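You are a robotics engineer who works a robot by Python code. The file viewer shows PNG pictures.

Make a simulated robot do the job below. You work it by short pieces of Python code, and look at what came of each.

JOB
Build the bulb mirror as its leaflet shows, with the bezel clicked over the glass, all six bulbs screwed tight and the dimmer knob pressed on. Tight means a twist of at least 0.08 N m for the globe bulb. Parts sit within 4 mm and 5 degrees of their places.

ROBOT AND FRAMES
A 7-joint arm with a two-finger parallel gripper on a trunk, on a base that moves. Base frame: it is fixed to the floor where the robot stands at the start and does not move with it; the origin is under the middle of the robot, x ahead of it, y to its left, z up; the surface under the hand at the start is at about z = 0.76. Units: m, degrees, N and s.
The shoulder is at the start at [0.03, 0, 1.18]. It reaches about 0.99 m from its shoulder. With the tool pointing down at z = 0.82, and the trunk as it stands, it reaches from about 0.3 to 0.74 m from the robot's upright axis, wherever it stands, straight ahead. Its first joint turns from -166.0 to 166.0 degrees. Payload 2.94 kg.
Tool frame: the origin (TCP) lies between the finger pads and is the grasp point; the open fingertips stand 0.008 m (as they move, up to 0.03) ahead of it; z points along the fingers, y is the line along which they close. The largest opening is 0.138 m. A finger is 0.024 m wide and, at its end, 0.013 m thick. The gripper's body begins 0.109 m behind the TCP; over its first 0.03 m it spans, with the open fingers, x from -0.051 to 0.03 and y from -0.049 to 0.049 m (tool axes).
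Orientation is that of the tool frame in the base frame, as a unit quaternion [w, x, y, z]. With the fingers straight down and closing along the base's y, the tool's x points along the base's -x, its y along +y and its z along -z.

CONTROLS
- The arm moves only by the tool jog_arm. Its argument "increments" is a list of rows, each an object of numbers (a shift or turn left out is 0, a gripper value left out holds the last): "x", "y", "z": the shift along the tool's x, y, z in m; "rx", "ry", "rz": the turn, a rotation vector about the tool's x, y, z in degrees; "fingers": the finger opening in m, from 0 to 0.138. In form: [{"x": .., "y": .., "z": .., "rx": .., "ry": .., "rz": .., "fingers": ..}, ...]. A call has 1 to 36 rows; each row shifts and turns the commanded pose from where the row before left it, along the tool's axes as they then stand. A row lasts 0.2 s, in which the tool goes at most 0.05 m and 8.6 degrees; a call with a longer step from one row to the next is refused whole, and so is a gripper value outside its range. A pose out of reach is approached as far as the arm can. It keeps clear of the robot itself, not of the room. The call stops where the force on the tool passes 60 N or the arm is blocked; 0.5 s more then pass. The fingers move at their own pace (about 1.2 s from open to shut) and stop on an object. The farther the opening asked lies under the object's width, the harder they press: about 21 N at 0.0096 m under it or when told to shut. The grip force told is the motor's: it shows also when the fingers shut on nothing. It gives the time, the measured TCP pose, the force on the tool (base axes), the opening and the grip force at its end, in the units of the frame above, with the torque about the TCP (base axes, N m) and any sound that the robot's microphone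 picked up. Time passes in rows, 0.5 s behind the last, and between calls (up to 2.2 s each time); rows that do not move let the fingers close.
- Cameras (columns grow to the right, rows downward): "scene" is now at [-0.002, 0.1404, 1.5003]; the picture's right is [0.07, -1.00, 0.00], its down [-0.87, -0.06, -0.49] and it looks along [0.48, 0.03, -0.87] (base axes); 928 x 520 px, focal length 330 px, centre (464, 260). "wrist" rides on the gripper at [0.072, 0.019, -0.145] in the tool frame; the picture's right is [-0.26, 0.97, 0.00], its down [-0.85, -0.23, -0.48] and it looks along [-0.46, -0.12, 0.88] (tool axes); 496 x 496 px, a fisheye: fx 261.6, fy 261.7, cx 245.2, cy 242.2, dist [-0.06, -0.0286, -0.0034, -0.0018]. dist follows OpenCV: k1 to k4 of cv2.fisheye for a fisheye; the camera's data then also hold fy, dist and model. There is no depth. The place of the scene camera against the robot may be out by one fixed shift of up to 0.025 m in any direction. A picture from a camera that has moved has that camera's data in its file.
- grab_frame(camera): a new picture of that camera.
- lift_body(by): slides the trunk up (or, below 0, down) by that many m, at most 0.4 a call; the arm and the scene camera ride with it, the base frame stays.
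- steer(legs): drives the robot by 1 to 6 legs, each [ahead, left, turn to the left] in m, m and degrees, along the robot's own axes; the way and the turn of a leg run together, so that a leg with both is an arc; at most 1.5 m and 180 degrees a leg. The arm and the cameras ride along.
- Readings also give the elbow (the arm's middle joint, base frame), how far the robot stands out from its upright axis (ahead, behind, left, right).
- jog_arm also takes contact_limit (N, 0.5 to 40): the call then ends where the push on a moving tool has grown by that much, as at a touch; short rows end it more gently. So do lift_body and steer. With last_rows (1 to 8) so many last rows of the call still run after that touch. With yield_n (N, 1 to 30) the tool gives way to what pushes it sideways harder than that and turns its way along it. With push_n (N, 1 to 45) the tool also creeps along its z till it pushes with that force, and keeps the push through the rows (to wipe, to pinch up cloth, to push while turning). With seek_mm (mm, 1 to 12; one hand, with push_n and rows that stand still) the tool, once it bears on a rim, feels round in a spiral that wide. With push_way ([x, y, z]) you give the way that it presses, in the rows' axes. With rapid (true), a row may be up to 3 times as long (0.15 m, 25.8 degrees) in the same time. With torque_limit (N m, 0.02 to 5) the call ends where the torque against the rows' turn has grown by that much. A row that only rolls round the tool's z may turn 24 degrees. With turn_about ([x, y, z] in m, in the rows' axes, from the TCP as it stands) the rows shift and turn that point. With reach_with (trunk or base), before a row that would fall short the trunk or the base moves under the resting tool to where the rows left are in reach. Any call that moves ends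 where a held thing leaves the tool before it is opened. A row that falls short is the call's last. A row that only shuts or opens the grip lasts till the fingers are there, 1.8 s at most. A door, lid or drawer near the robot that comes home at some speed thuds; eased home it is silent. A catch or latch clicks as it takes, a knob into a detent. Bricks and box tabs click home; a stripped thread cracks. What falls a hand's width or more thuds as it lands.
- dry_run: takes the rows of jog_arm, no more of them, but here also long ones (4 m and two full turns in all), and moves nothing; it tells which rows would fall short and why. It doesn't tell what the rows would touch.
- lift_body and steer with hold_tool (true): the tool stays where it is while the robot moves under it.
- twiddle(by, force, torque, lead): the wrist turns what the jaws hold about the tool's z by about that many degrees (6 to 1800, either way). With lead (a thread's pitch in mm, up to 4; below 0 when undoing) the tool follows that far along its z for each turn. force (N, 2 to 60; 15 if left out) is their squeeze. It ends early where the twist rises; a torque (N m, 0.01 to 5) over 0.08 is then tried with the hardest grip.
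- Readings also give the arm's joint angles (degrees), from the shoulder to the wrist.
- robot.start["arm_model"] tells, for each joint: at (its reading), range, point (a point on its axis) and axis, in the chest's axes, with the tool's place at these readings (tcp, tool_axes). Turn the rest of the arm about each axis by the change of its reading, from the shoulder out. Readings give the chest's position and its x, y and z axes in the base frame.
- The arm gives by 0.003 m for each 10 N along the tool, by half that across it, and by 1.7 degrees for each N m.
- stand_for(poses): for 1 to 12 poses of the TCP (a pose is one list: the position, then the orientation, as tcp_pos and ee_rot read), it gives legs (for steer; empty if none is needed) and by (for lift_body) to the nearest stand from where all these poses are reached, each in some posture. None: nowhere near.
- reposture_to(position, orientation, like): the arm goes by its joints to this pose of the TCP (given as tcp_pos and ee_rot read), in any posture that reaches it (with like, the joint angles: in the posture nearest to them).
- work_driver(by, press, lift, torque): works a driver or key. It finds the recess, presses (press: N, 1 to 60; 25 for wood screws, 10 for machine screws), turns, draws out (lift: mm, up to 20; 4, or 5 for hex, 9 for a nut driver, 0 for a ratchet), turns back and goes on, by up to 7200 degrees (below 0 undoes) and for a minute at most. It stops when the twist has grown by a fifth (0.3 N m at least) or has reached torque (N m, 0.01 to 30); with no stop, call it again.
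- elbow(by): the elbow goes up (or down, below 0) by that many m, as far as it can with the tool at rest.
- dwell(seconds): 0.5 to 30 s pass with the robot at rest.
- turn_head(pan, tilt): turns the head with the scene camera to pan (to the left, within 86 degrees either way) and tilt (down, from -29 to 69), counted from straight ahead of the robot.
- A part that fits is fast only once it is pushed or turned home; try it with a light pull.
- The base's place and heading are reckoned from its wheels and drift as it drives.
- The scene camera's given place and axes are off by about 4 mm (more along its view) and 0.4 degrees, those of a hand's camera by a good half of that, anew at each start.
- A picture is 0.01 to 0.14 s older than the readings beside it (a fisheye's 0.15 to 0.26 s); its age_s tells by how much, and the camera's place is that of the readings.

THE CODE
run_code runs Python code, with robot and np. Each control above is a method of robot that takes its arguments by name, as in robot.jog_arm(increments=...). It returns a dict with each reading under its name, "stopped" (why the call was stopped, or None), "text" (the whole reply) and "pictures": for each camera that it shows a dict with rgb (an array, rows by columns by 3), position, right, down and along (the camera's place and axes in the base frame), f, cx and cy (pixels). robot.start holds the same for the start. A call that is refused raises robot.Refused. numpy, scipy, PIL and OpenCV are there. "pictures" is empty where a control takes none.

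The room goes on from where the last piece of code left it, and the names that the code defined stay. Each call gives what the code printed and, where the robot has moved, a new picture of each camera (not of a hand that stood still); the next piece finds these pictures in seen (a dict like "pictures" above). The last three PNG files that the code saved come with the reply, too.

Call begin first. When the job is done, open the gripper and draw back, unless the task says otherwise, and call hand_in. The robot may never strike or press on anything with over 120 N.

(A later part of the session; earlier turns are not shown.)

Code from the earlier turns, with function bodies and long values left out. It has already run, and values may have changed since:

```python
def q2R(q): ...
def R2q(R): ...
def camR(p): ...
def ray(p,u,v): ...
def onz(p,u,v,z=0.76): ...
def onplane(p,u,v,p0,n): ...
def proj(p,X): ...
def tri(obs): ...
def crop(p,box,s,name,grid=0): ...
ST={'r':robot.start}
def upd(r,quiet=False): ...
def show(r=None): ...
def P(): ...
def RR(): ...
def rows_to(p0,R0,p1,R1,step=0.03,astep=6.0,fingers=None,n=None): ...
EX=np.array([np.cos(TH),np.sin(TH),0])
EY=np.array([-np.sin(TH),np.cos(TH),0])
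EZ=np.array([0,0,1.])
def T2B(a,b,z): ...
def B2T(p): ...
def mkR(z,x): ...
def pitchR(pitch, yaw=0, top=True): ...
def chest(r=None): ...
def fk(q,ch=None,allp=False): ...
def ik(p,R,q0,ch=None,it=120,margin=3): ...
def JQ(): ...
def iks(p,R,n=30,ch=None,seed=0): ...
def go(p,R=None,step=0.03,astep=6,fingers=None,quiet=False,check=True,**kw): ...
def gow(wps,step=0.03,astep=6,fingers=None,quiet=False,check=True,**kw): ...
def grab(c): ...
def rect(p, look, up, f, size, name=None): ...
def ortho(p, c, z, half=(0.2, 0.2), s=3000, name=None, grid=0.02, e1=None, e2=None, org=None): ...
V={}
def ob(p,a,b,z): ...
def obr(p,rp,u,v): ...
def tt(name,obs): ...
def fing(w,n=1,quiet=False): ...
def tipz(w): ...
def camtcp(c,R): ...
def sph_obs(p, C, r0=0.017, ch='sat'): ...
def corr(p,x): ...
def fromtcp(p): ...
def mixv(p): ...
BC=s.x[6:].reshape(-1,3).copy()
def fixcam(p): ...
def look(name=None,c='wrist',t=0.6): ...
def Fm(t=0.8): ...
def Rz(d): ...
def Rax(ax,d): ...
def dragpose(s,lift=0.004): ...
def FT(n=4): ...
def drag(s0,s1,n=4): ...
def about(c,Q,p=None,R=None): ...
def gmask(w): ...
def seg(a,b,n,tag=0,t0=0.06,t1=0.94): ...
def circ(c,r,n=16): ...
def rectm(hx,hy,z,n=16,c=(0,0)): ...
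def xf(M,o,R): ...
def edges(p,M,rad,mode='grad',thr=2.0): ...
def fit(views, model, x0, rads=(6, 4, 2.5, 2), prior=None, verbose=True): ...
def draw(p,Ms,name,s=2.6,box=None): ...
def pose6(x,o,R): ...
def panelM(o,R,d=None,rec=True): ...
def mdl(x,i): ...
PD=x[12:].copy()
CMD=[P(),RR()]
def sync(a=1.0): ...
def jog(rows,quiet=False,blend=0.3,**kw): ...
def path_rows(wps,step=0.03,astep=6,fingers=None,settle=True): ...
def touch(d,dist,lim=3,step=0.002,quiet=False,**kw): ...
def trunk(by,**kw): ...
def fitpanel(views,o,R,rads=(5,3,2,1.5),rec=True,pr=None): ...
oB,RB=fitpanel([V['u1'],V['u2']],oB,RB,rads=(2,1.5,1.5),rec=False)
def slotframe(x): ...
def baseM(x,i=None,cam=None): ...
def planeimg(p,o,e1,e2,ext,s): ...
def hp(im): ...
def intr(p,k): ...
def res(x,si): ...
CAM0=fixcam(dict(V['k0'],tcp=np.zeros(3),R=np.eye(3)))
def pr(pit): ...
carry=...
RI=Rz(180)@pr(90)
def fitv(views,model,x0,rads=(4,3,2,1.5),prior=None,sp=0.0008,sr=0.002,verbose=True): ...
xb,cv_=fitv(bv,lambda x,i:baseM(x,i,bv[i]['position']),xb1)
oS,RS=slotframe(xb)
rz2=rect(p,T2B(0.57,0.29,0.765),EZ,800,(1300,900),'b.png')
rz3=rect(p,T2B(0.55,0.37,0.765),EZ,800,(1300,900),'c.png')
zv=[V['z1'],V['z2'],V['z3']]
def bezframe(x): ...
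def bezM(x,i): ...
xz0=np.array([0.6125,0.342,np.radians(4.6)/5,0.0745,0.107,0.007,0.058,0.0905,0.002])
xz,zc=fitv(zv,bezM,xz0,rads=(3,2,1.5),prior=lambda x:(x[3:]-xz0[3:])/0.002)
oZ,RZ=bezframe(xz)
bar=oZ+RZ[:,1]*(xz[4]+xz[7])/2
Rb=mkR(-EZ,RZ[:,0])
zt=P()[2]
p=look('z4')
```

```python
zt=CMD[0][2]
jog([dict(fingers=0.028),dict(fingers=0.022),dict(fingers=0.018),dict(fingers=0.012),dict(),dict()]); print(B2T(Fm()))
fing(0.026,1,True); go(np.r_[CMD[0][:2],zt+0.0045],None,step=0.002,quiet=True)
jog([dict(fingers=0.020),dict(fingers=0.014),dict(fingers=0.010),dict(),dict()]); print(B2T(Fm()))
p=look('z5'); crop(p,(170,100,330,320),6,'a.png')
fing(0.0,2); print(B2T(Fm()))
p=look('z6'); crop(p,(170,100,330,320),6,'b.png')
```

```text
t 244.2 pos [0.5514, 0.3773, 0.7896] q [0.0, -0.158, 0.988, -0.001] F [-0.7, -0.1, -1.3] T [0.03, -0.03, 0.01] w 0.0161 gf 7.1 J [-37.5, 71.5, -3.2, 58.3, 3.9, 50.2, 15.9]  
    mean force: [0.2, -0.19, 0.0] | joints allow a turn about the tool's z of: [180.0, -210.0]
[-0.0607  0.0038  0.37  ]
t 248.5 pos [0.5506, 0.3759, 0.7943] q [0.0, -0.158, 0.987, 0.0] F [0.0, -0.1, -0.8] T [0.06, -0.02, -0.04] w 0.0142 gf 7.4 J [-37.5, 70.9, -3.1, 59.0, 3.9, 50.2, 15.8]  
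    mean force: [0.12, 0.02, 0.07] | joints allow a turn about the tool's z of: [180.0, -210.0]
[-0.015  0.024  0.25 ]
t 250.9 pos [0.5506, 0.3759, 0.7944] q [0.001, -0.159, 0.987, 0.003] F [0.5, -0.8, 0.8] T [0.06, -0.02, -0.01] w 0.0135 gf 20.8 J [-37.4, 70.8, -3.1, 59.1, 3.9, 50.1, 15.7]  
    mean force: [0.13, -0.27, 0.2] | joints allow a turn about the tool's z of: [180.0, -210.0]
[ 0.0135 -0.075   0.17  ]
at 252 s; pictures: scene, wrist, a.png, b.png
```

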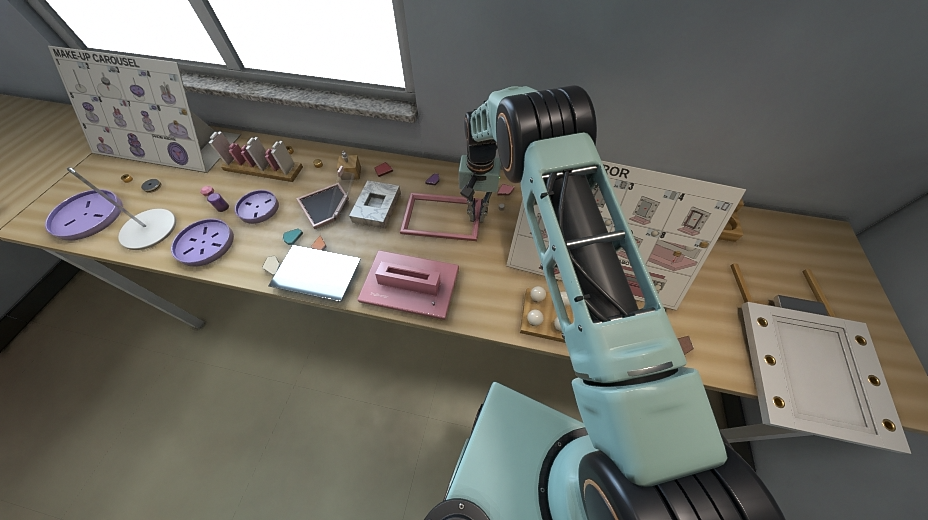

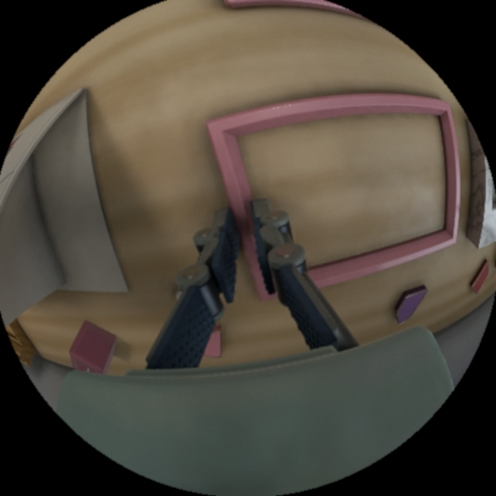

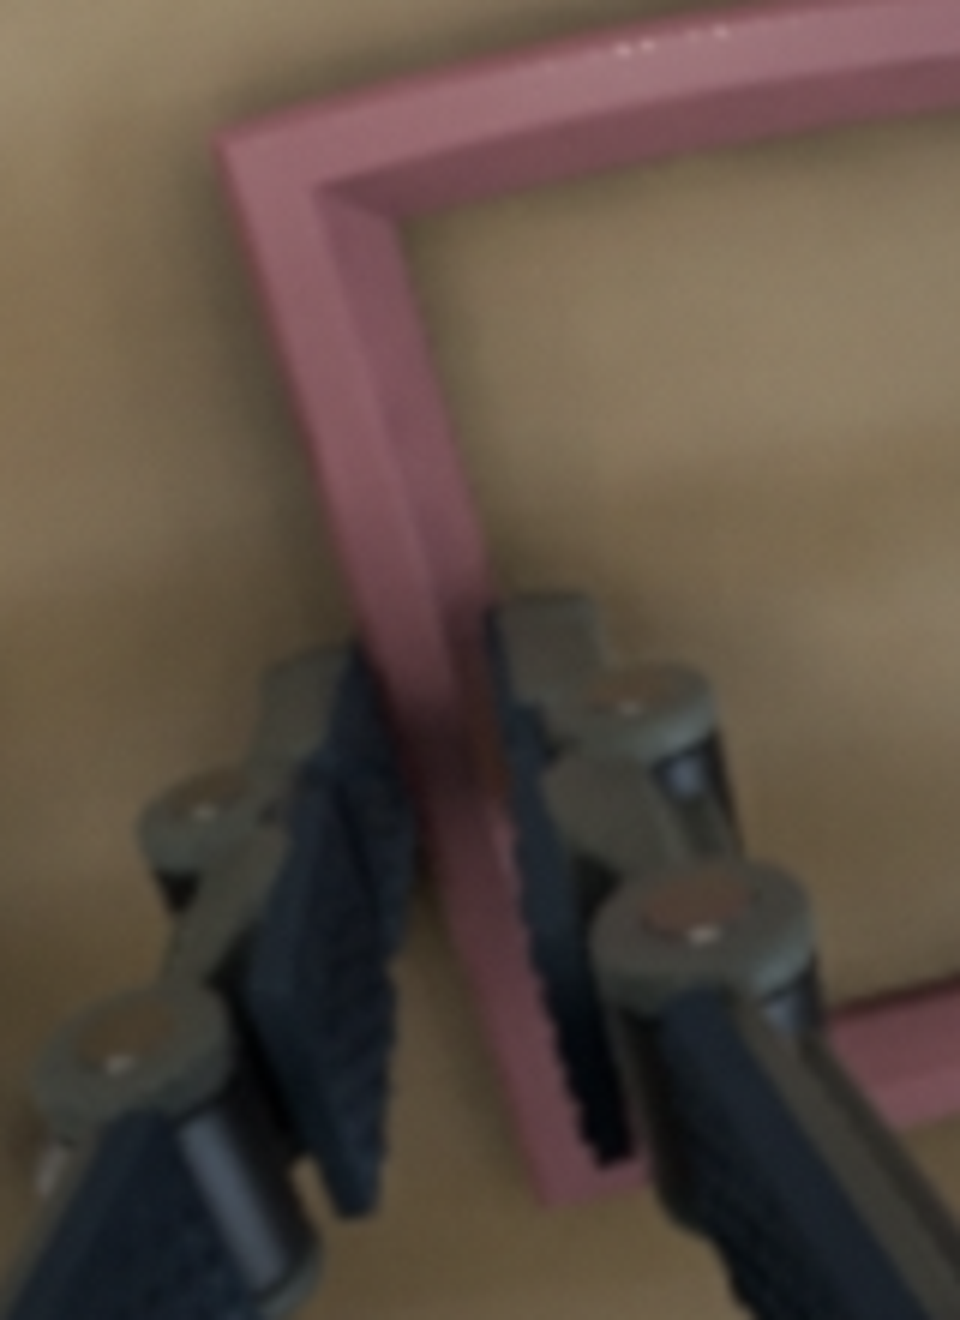

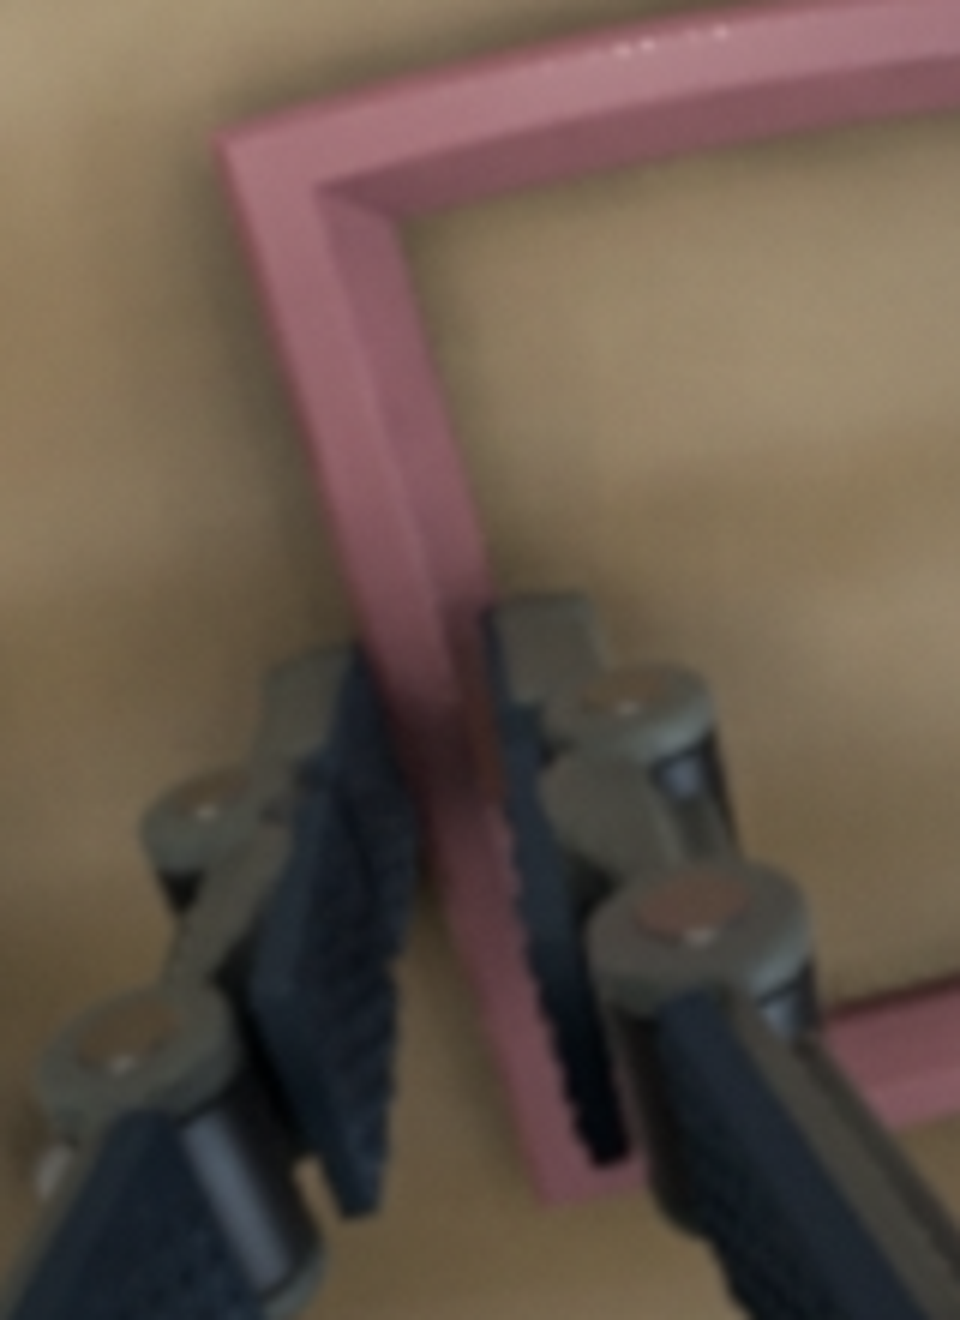

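```python
jog([dict(fingers=0.016),dict(fingers=0.022),dict(fingers=0.04),dict()],True)
go(CMD[0]+EZ*0.08,None,quiet=True)
upd(robot.turn_head(pan=-35,tilt=55),True)
gow([(T2B(0.45,0.25,1.05),Rz(100)@pr(90)),carry[5],carry[4],carry[3]],astep=8,fingers=0.055)
Rt=np.stack([RB[:,0],RB[:,2],-RB[:,1]],1)
top=oB+RB[:,1]*PD[1]-RB[:,2]*0.010
gow([carry[2],carry[1],carry[0],(top-Rt[:,2]*0.07+EZ*0.15,Rt)],astep=8); print(ST['r']['elbow'])
trunk(-0.14); go(top-Rt[:,2]*0.06+EZ*0.012,Rt); p=look('u3')
print(ST['r']['elbow'])
draw(p,panelM(oB,RB,rec=False),'a.png')
```

```text
t 265.0 pos [0.4529, -0.388, 1.1501] q [-0.002, 0.622, 0.783, -0.003] F [0.7, 0.2, -0.2] T [-0.02, -0.04, 0.01] w 0.0547 gf 0.1 J [19.8, 37.8, -39.5, 68.9, 22.8, 81.0, 20.3]  
    mean force: [0.25, -0.67, -0.04] | joints allow a turn about the tool's z of: [170.0, -210.0]
   T [ 0.354  -0.4799  1.1501] err mm [3.9 1.  0.1] [-0.13  0.39  0.07]
t 268.8 pos [0.2715, -0.4971, 0.9133] q [0.455, 0.425, 0.527, 0.578] F [-0.5, 0.1, -0.2] T [-0.03, -0.01, 0.01] w 0.0547 gf 0.1 J [91.2, 83.5, -2.0, 68.2, 80.5, 102.7, -61.6]  
    mean force: [-0.22, -0.04, -0.17] | joints allow a turn about the tool's z of: [230.0, -110.0]
   T [ 0.1527 -0.5454  0.9133] err mm [ 1.2 -0.6  2.5] [-0.16  0.3   0.3 ]
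[0.0235, -0.3583, 1.1777]
t 271.0 pos [0.2712, -0.4972, 0.772] q [0.455, 0.426, 0.527, 0.578] F [-0.7, 0.2, 0.6] T [0.0, -0.01, -0.01] w 0.0547 gf 0.1 J [91.3, 83.1, -1.8, 68.6, 80.3, 102.5, -61.6]  
t 272.3 pos [0.2794, -0.4938, 0.7734] q [0.461, 0.425, 0.521, 0.58] F [0.6, 0.4, -0.5] T [0.01, 0.0, -0.01] w 0.0547 gf 0.1 J [91.7, 83.9, 0.2, 68.9, 79.9, 101.2, -62.3]  
    mean force: [0.39, -0.24, -0.55] | joints allow a turn about the tool's z of: [230.0, -110.0]
   T [ 0.1612 -0.544   0.7734] err mm [-0.6  0.5 -0.3] [ 0.06 -0.48 -0.28]
[0.0198, -0.3587, 1.0453]
at 273 s; pictures: scene, wrist, a.png
```

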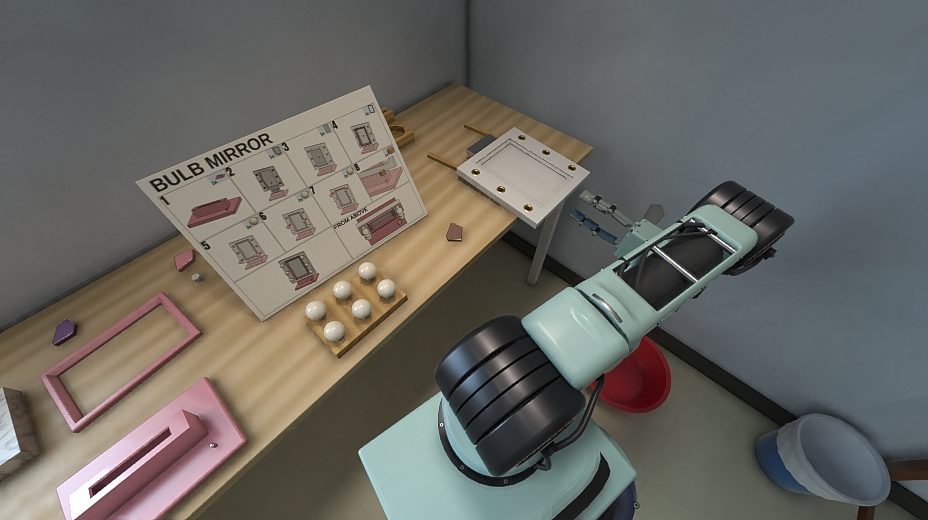

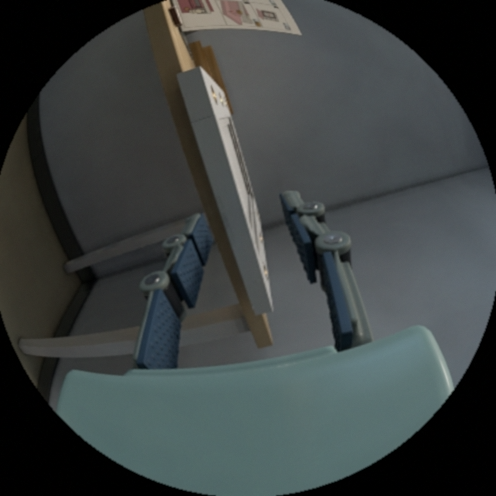

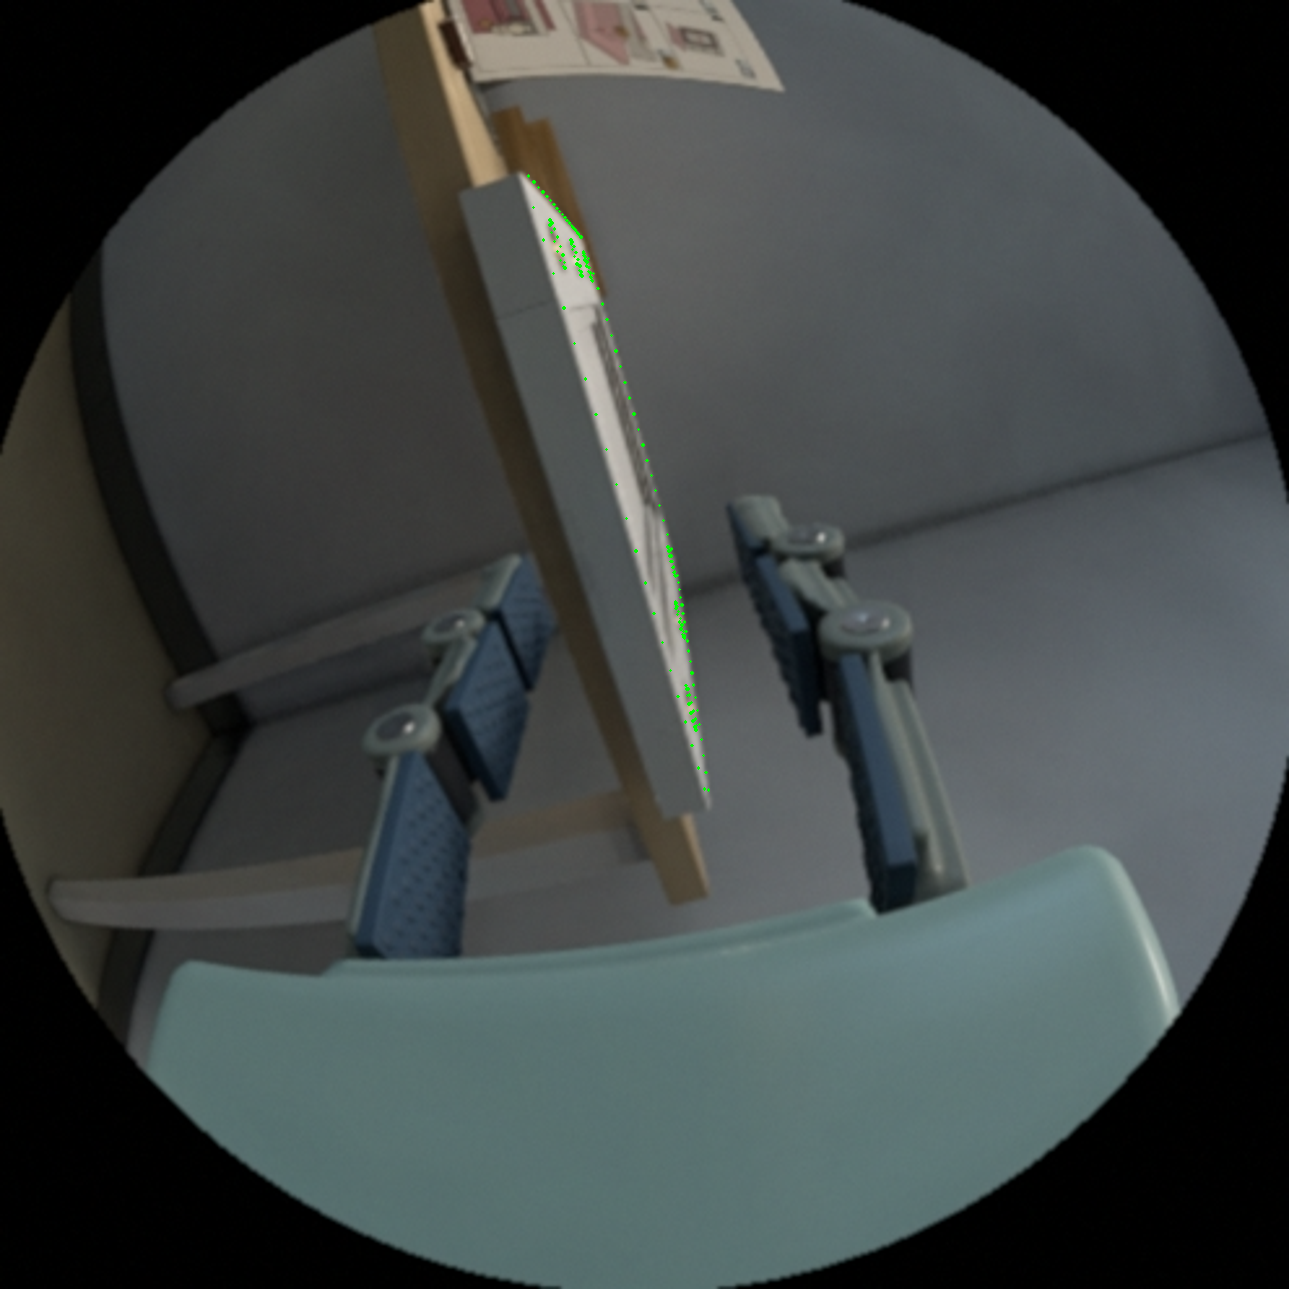

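```python
for b in (-0.40,-0.70):
    X=T2B(0.287 if b>-0.5 else 0.2845,b,0.787); u=proj(V['u1'],X); print(B2T(onz(V['u1'],*u,0.76)))
fing(0.042,1,True)
F0,T0=FT(3)
go(top-Rt[:,2]*0.045,Rt,quiet=True)
DEPTH=0.047
go(top+Rt[:,2]*(DEPTH-0.030),Rt,step=0.004,contact_limit=3)
jog([dict(fingers=0.030),dict(fingers=0.025),dict(fingers=0.022),dict(),dict(fingers=0.018),dict(),dict()]); F,T=FT(2); print(B2T(F-F0),B2T(T-T0))
fing(0.0,2); F,T=FT(2); print(B2T(F-F0),B2T(T-T0))
p=look('u4'); draw(p,panelM(oB,RB,rec=False),'a.png')
```

```text
[ 0.2785 -0.3848  0.76  ]
[ 0.2757 -0.714   0.76  ]
t 279.5 pos [0.3537, -0.4766, 0.7685] q [0.457, 0.427, 0.521, 0.58] F [0.4, 0.4, 0.8] T [-0.01, 0.01, 0.01] w 0.0418 gf 0.0 J [86.2, 83.3, 4.0, 72.2, 83.2, 94.5, -64.0]  
    joints allow a turn about the tool's z of: [230.0, -110.0]
   T [ 0.2374 -0.5439  0.7685] err mm [-1.2  1.   0. ] [ 0.36 -0.1  -0.14]
t 281.5 pos [0.3534, -0.4771, 0.7681] q [0.458, 0.427, 0.525, 0.576] F [0.2, 0.6, 0.4] T [-0.06, 0.03, -0.01] w 0.0196 gf 3.6 J [86.1, 83.0, 3.8, 72.3, 83.1, 94.2, -64.2]  
    mean force: [-0.03, -0.17, -0.01] | joints allow a turn about the tool's z of: [230.0, -110.0]
[0.4385 0.1434 0.3017] [-0.0295  0.1094  0.0417]
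t 284.3 pos [0.3539, -0.4766, 0.7687] q [0.455, 0.431, 0.526, 0.575] F [0.3, 0.3, 0.3] T [-0.12, 0.52, 0.0] w 0.0196 gf 20.9 J [86.1, 82.6, 3.7, 72.8, 83.1, 93.9, -64.2]  
    mean force: [0.0, 0.08, 0.03] | joints allow a turn about the tool's z of: [230.0, -110.0]
[0.3542 0.0448 0.1317] [-0.0478  0.4523 -0.0033]
at 286 s; pictures: scene, wrist, a.png
```

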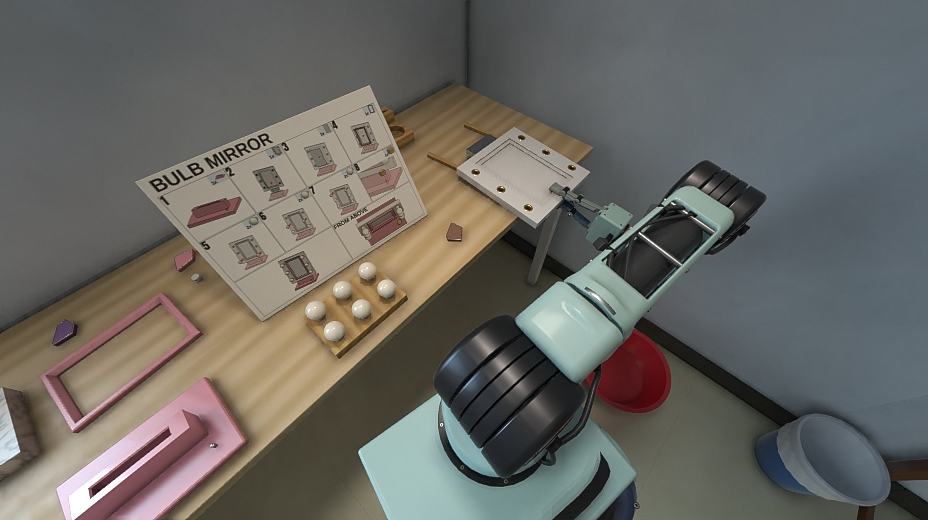

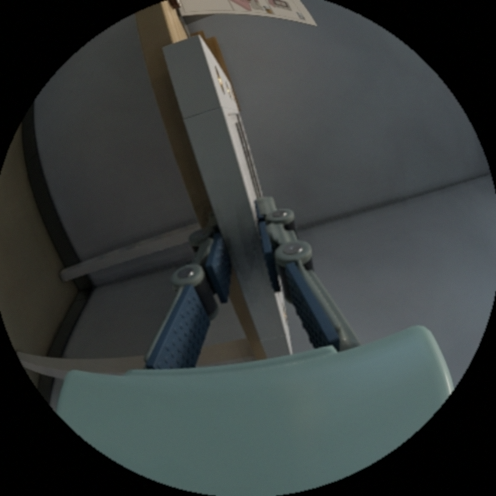

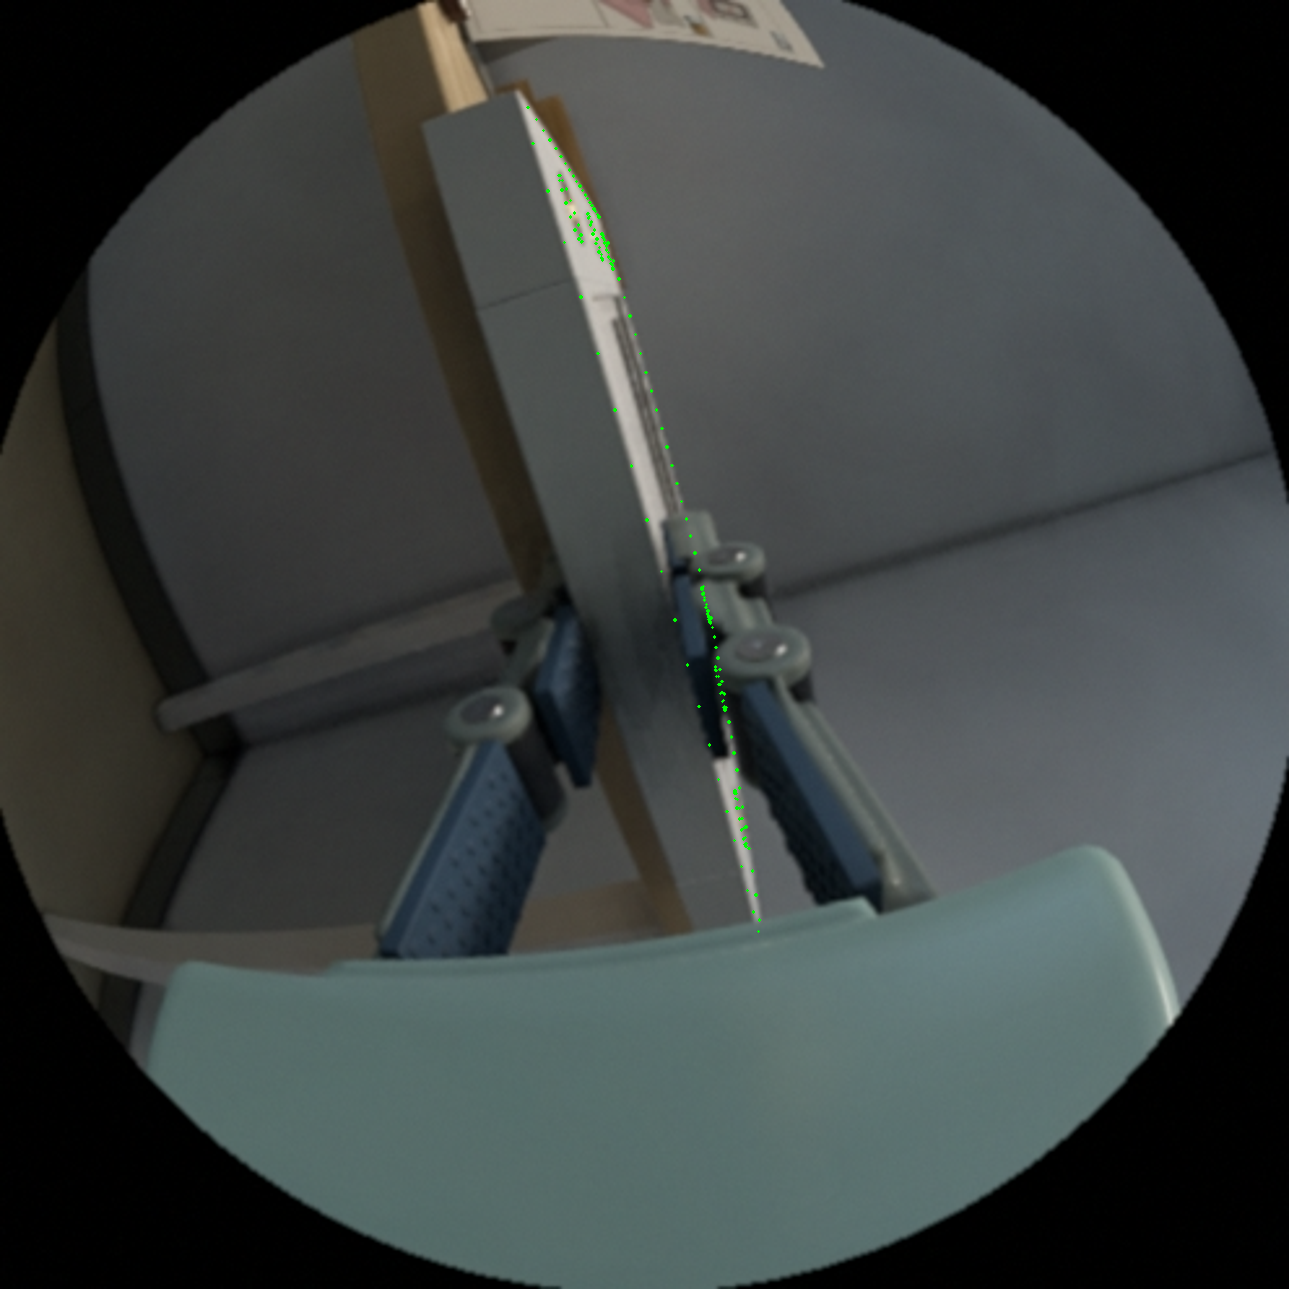

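```python
HO=RR().T@(oB-P()); HR=RR().T@RB; print(HO,HR)
go(CMD[0]+EZ*0.022,None,step=0.003); F,T=FT(3); print(B2T(F-F0),B2T(T-T0),ST['r']['grip_width'])
p=look('u5'); draw(p,panelM(P()+RR()@HO,RR()@HR,rec=False),'a.png')
```

```text
[-0.0006  0.0112  0.1145] [[ 1.     -0.0031  0.0031]
 [-0.0031 -0.0112  0.9999]
 [-0.0031 -0.9999 -0.0112]]
t 288.1 pos [0.355, -0.4787, 0.7897] q [0.458, 0.427, 0.523, 0.578] F [0.2, 1.3, -5.2] T [-0.15, 0.58, 0.02] w 0.0196 gf 21.1 J [86.5, 79.8, 4.2, 75.3, 83.1, 94.3, -63.9]  
    joints allow a turn about the tool's z of: [230.0, -110.0]
   T [ 0.2382 -0.5463  0.7897] err mm [ 0.5 -1.4 -0.8] 
[ 0.0769 -0.052  -4.86  ] [-0.0034  0.5926  0.0033] 0.0196
at 290 s; pictures: scene, wrist, a.png
```

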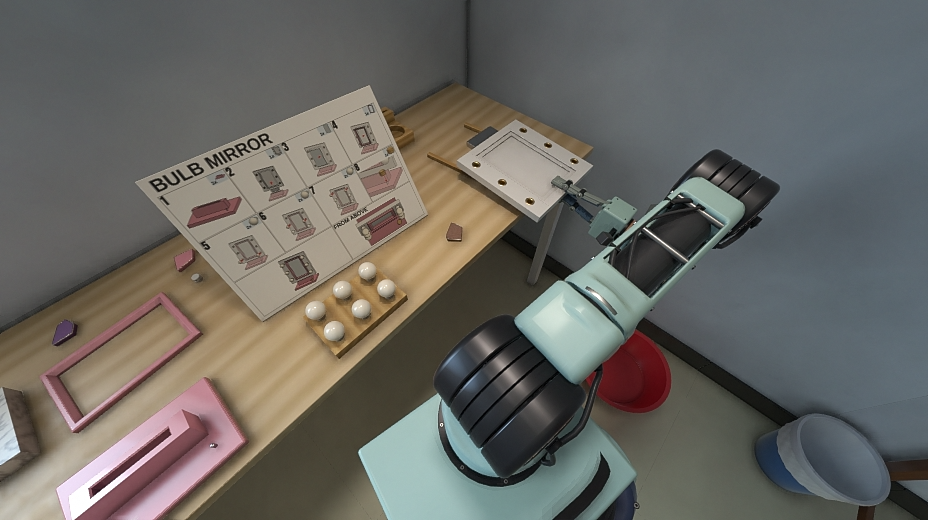

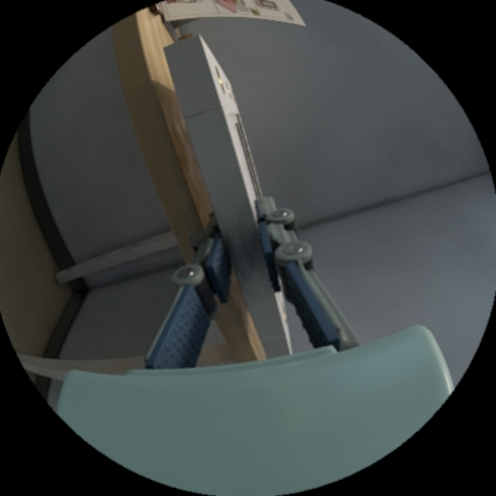

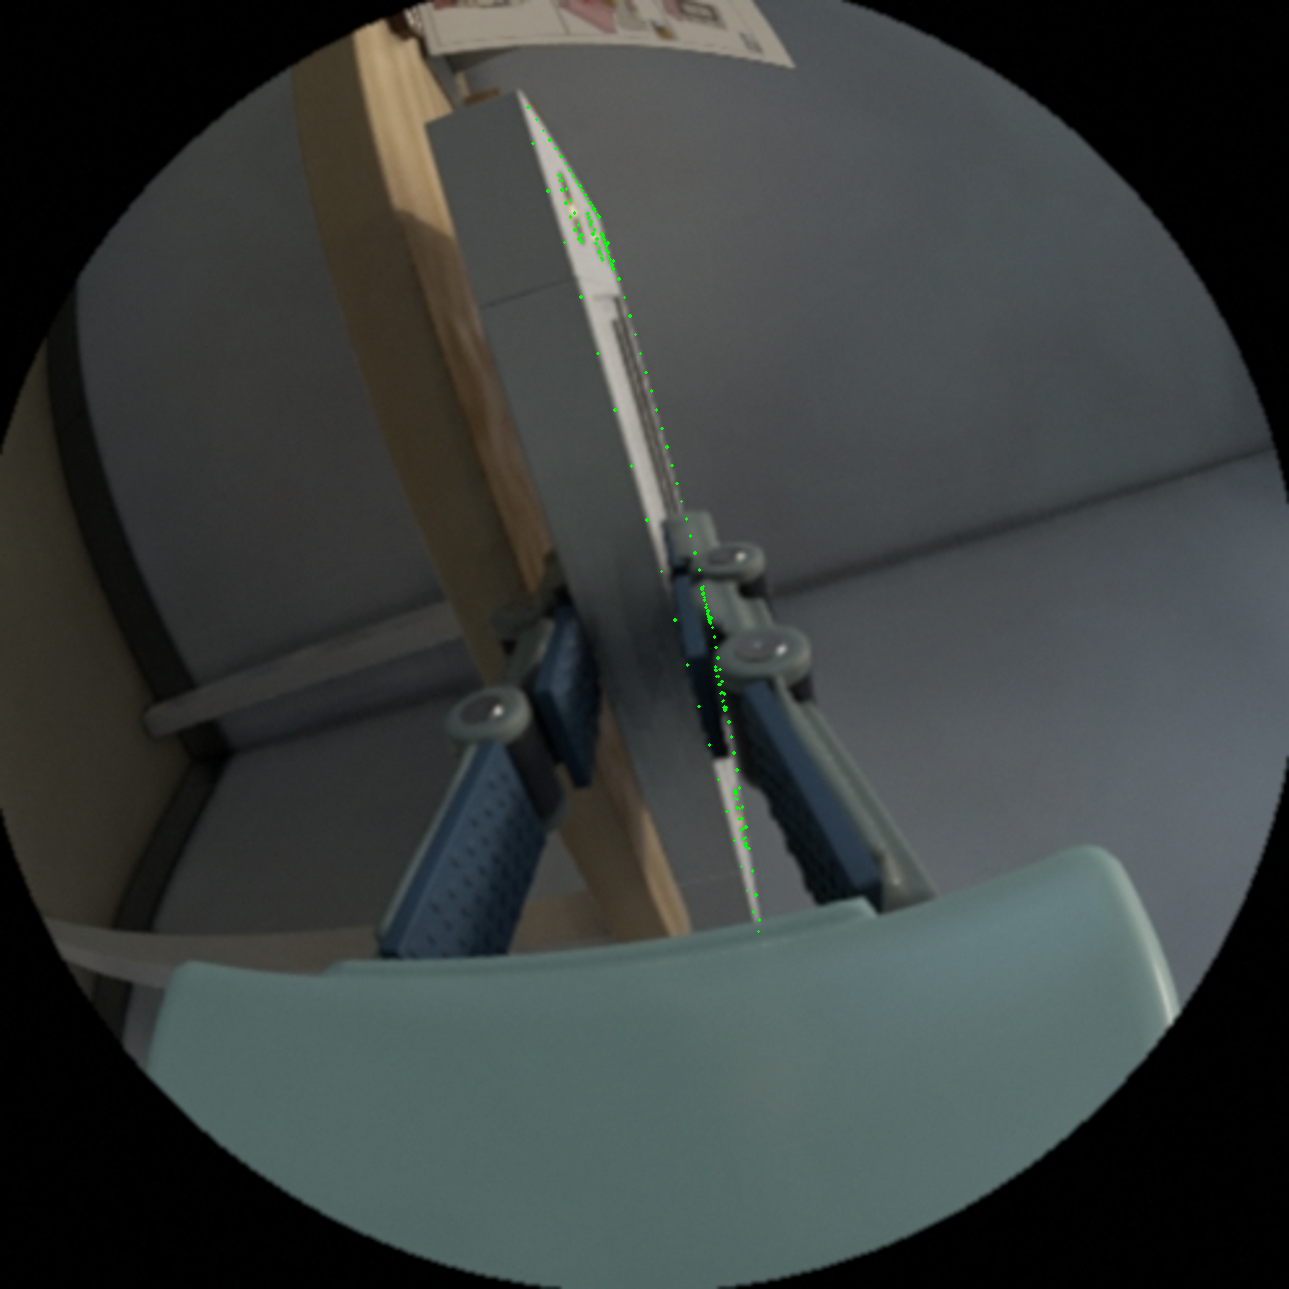

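```python
gow([(T2B(0.25,-0.545,0.86),pr(8)),(T2B(0.27,-0.545,0.95),pr(22)),(T2B(0.29,-0.54,1.05),pr(48))],step=0.012,astep=3)
gow([(T2B(0.32,-0.52,1.12),pr(72)),(T2B(0.35,-0.48,1.15),pr(90))],step=0.012,astep=3)
trunk(0.14,hold_tool=True); F,T=FT(2); print(B2T(F-F0),B2T(T-T0))
p=look('u6'); draw(p,panelM(P()+RR()@HO,RR()@HR,rec=False),'a.png',2)
```

```text
t 295.9 pos [0.4061, -0.46, 1.0495] q [0.221, 0.58, 0.731, 0.283] F [0.1, -0.2, -5.3] T [-0.09, 0.43, -0.01] w 0.0196 gf 21.1 J [58.9, 28.6, -13.8, 82.3, 51.4, 73.3, -11.3]  
    joints allow a turn about the tool's z of: [190.0, -170.0]
   T [ 0.2922 -0.5396  1.0495] err mm [ 2.1  0.9 -0.5] [ 0.31 -0.02  0.25]
t 299.9 pos [0.4495, -0.3875, 1.1493] q [0.0, 0.624, 0.782, 0.002] F [0.2, 0.1, -5.7] T [0.04, 0.02, 0.01] w 0.0187 gf 19.9 J [33.9, 37.4, -22.9, 39.6, 14.4, 104.8, 28.5]  
    joints allow a turn about the tool's z of: [150.0, -210.0]
   T [ 0.3508 -0.4787  1.1493] err mm [ 0.5  1.5 -0.7] [ 0.18 -0.14 -0.18]
t 302.5 pos [0.4494, -0.387, 1.149] q [0.0, 0.623, 0.782, -0.002] F [-0.5, -0.6, -5.2] T [0.05, 0.03, -0.02] w 0.0187 gf 21.1 J [28.9, 33.9, -23.0, 69.4, 12.7, 78.9, 26.5]  
[ 0.1803  0.0029 -4.8583] [-0.0107  0.0127 -0.0033]
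at 305 s; pictures: scene, wrist, a.png
```

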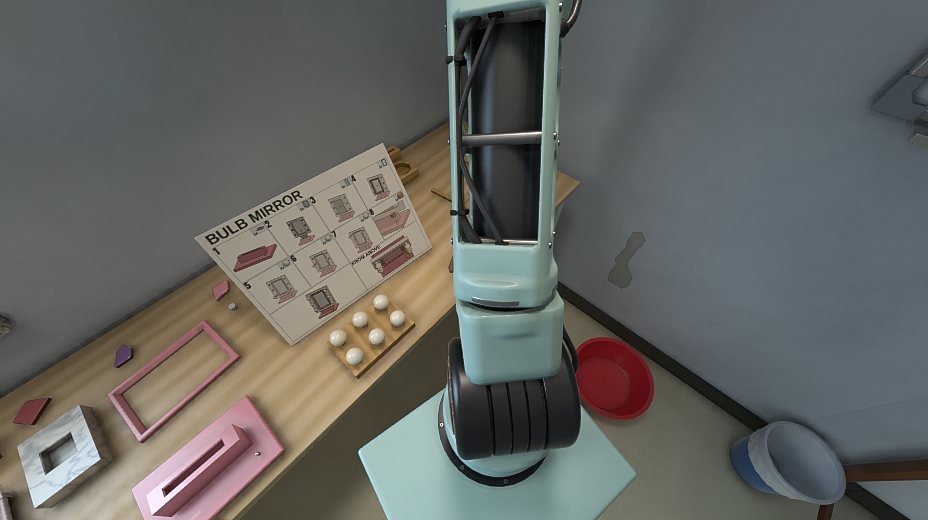

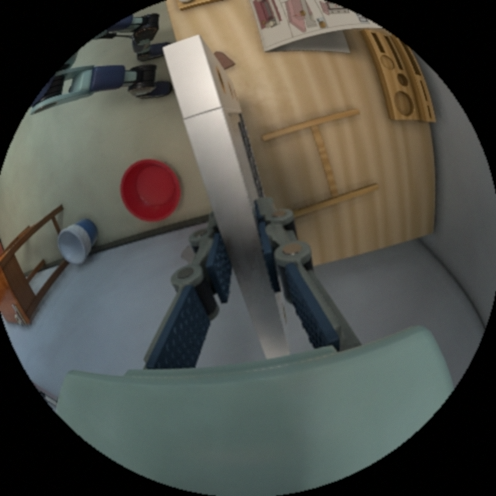

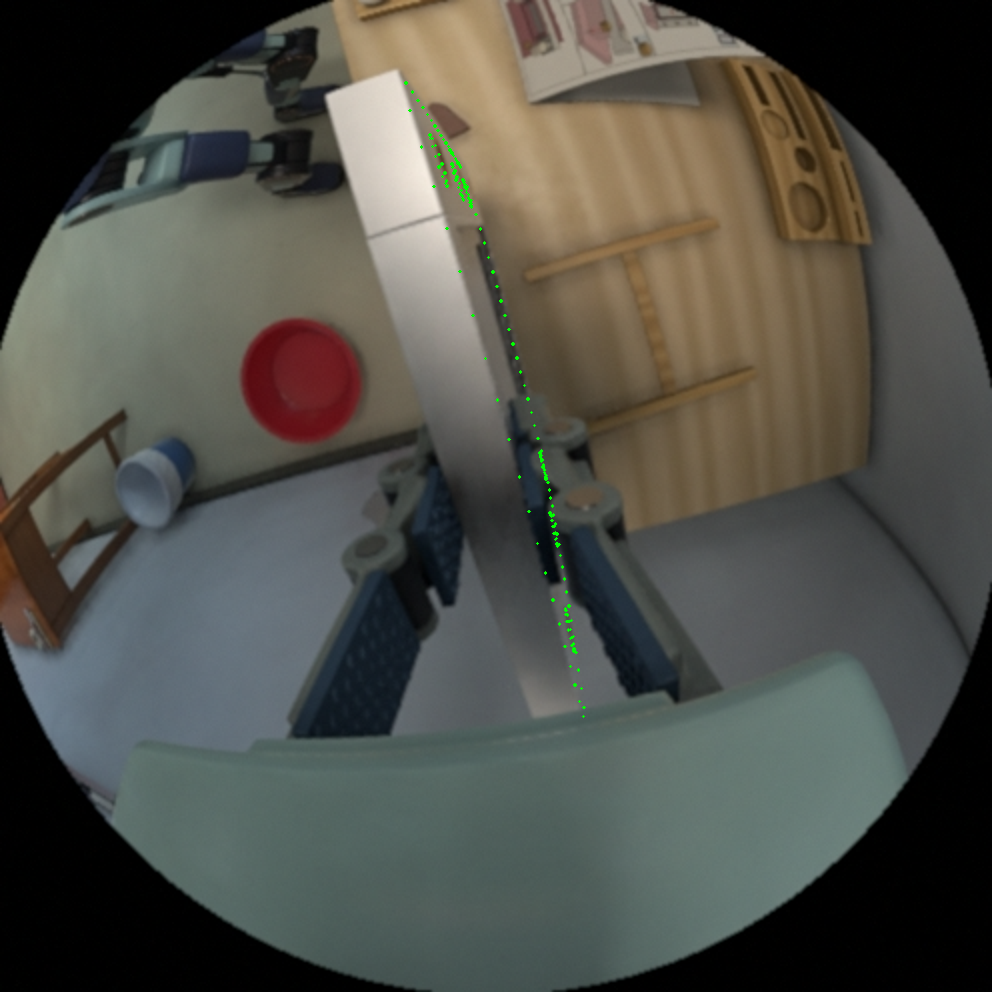

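```python
upd(robot.turn_head(pan=38,tilt=55),True)
gow(carry[4:],step=0.018,astep=4)
def paneltool(gap):
    # tool pose that puts the panel's bottom edge gap above the slot mouth
    o=oS+RS[:,1]*(PD[1]+gap)+RS[:,2]*0.010; R=RS@HR.T
    return o-R@HO,R
go(*paneltool(0.075),step=0.012,astep=3)
print(ST['r']['elbow'])
r=upd(robot.elbow(by=-0.17)); print(r['elbow']); sync()
```

```text
t 317.9 pos [0.305, 0.4493, 1.1705] q [-0.001, 0.783, -0.621, -0.002] F [0.6, -0.5, -4.7] T [0.02, -0.03, -0.04] w 0.0187 gf 19.9 J [-36.9, 26.6, 31.2, 79.0, -13.6, 78.0, -34.9]  
    mean force: [-0.12, 0.05, -4.92] | joints allow a turn about the tool's z of: [220.0, -170.0]
   T [0.3983 0.3692 1.1705] err mm [-1.5 -1.2  0.5] [0.23 0.11 0.16]
t 319.3 pos [0.3412, 0.4537, 1.1304] q [0.053, 0.777, -0.625, -0.045] F [-0.6, 0.0, -4.8] T [0.01, -0.12, -0.01] w 0.0187 gf 20.7 J [-35.2, 36.9, 30.3, 69.9, -11.7, 82.6, -39.2]  
    joints allow a turn about the tool's z of: [230.0, -150.0]
   T [0.4345 0.3653 1.1304] err mm [ 0.4 -2.2 -1.4] [ 0.14 -0.36  0.15]
[0.2171, 0.1499, 1.4441]
t 321.5 pos [0.3423, 0.4545, 1.131] q [0.056, 0.777, -0.626, -0.049] F [-0.9, 0.2, -4.8] T [0.03, -0.12, 0.0] w 0.0187 gf 20.3 J [-17.6, 75.7, 107.0, 69.2, -72.9, 112.0, -8.5]  
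[0.35, 0.1376, 1.2685]
at 322 s; pictures: scene, wrist
```

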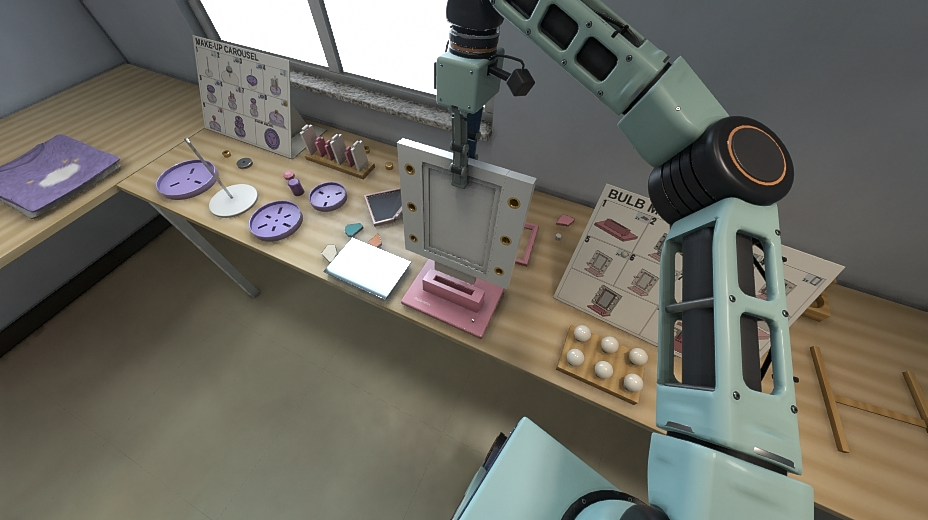

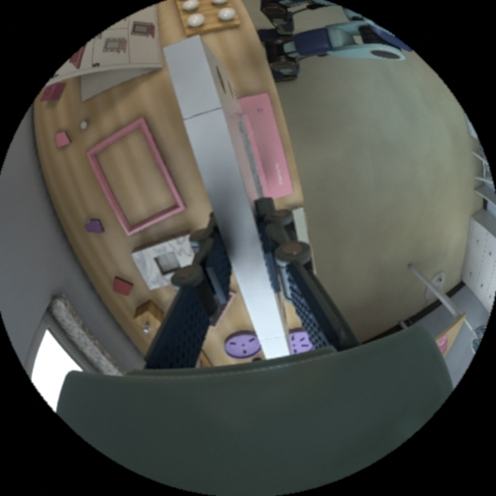

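```python
upd(robot.elbow(by=0.05)); upd(robot.dwell(seconds=0.6),True); sync()
go(*paneltool(0.050),step=0.004,astep=1)
pw=look('v1'); ps=look('v1s','scene')
def heldM(o,R):
    hx,hy=PD[:2]
    M=[seg((-0.10,hy,0),(hx,hy,0),30),seg((-0.10,hy,-0.02),(hx,hy,-0.02),30),seg((hx,hy,0),(hx,hy,-0.02),8,t0=.15,t1=.85),seg((hx,hy,0),(hx,-hy,0),16),seg((hx,-hy,0),(0.055,-hy,0),8)]
    return [(xf(np.vstack(M),o,R),'grad')]
def tv(p): return dict(CAM0,rgb=p['rgb'],w=p['w'])
hv=[tv(V[k]) for k in ('u6','v1')]
x=fit(hv,lambda x,i:heldM(*pose6(x,HO,HR)),np.zeros(6),(3,2,1.5),prior=lambda x:np.r_[x[:3]/0.003,x[3:]*5/0.02]*0.3); print(x[:3]*1000,np.degrees(x[3:]*5))
HO2,HR2=pose6(x,HO,HR); print(HO2,HR2)
tipt=lambda o,R:o-R[:,1]*(PD[1]+0.035)-R[:,2]*0.01
print(tipt(HO,HR),tipt(HO2,HR2))
draw(pw,heldM(P()+RR()@HO2,RR()@HR2)+baseM(xb,0,pw['position']),'a.png',5,(150,20,330,240))
# head camera: fit its shift on the bulbs and base
def shift(p,d): q=dict(p); q['position']=p['position']+d; return q
obs=[sph_obs(shift(ps,np.array([0,0,0.])),b)[0] for b in BC]; print(np.array(obs)-proj(ps,BC))
draw(ps,panelM(P()+RR()@HO2,RR()@HR2,rec=False)+baseM(xb,0,ps['position']),'b.png',5,(380,120,660,400))
```

```text
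t 322.6 pos [0.3422, 0.4549, 1.1309] q [0.055, 0.777, -0.626, -0.048] F [0.9, -0.5, -4.2] T [0.01, -0.09, -0.01] w 0.0187 gf 20.6 J [-15.7, 65.9, 92.9, 69.5, -59.7, 102.5, -12.7]  
t 324.8 pos [0.3367, 0.455, 1.1066] q [0.055, 0.777, -0.626, -0.048] F [-0.1, -0.2, -5.9] T [0.05, -0.09, 0.0] w 0.0187 gf 20.4 J [-14.9, 65.0, 88.6, 72.7, -57.3, 97.8, -12.7]  
    joints allow a turn about the tool's z of: [210.0, -160.0]
   T [0.4304 0.3676 1.1066] err mm [-0.3 -0.1 -0.5] [0.17 0.05 0.06]
fit n 136 med res 0.16
[0.973  1.0241 1.8063] [-0.6879  0.343   0.4177]
[0.0003 0.0123 0.1163] [[ 1.     -0.009  -0.0043]
 [ 0.0041 -0.0233  0.9997]
 [-0.0091 -0.9997 -0.0232]]
[-0.0001  0.0031  0.2805] [0.0019 0.0061 0.2824]
[[ 1.6235 -4.0681]
 [ 1.8881  0.5056]
 [ 2.5994 -0.9294]
 [ 0.9865  0.556 ]
 [ 2.1668 -1.5978]
 [ 0.6408  0.188 ]]
at 326 s; pictures: scene, wrist, a.png, b.png
```

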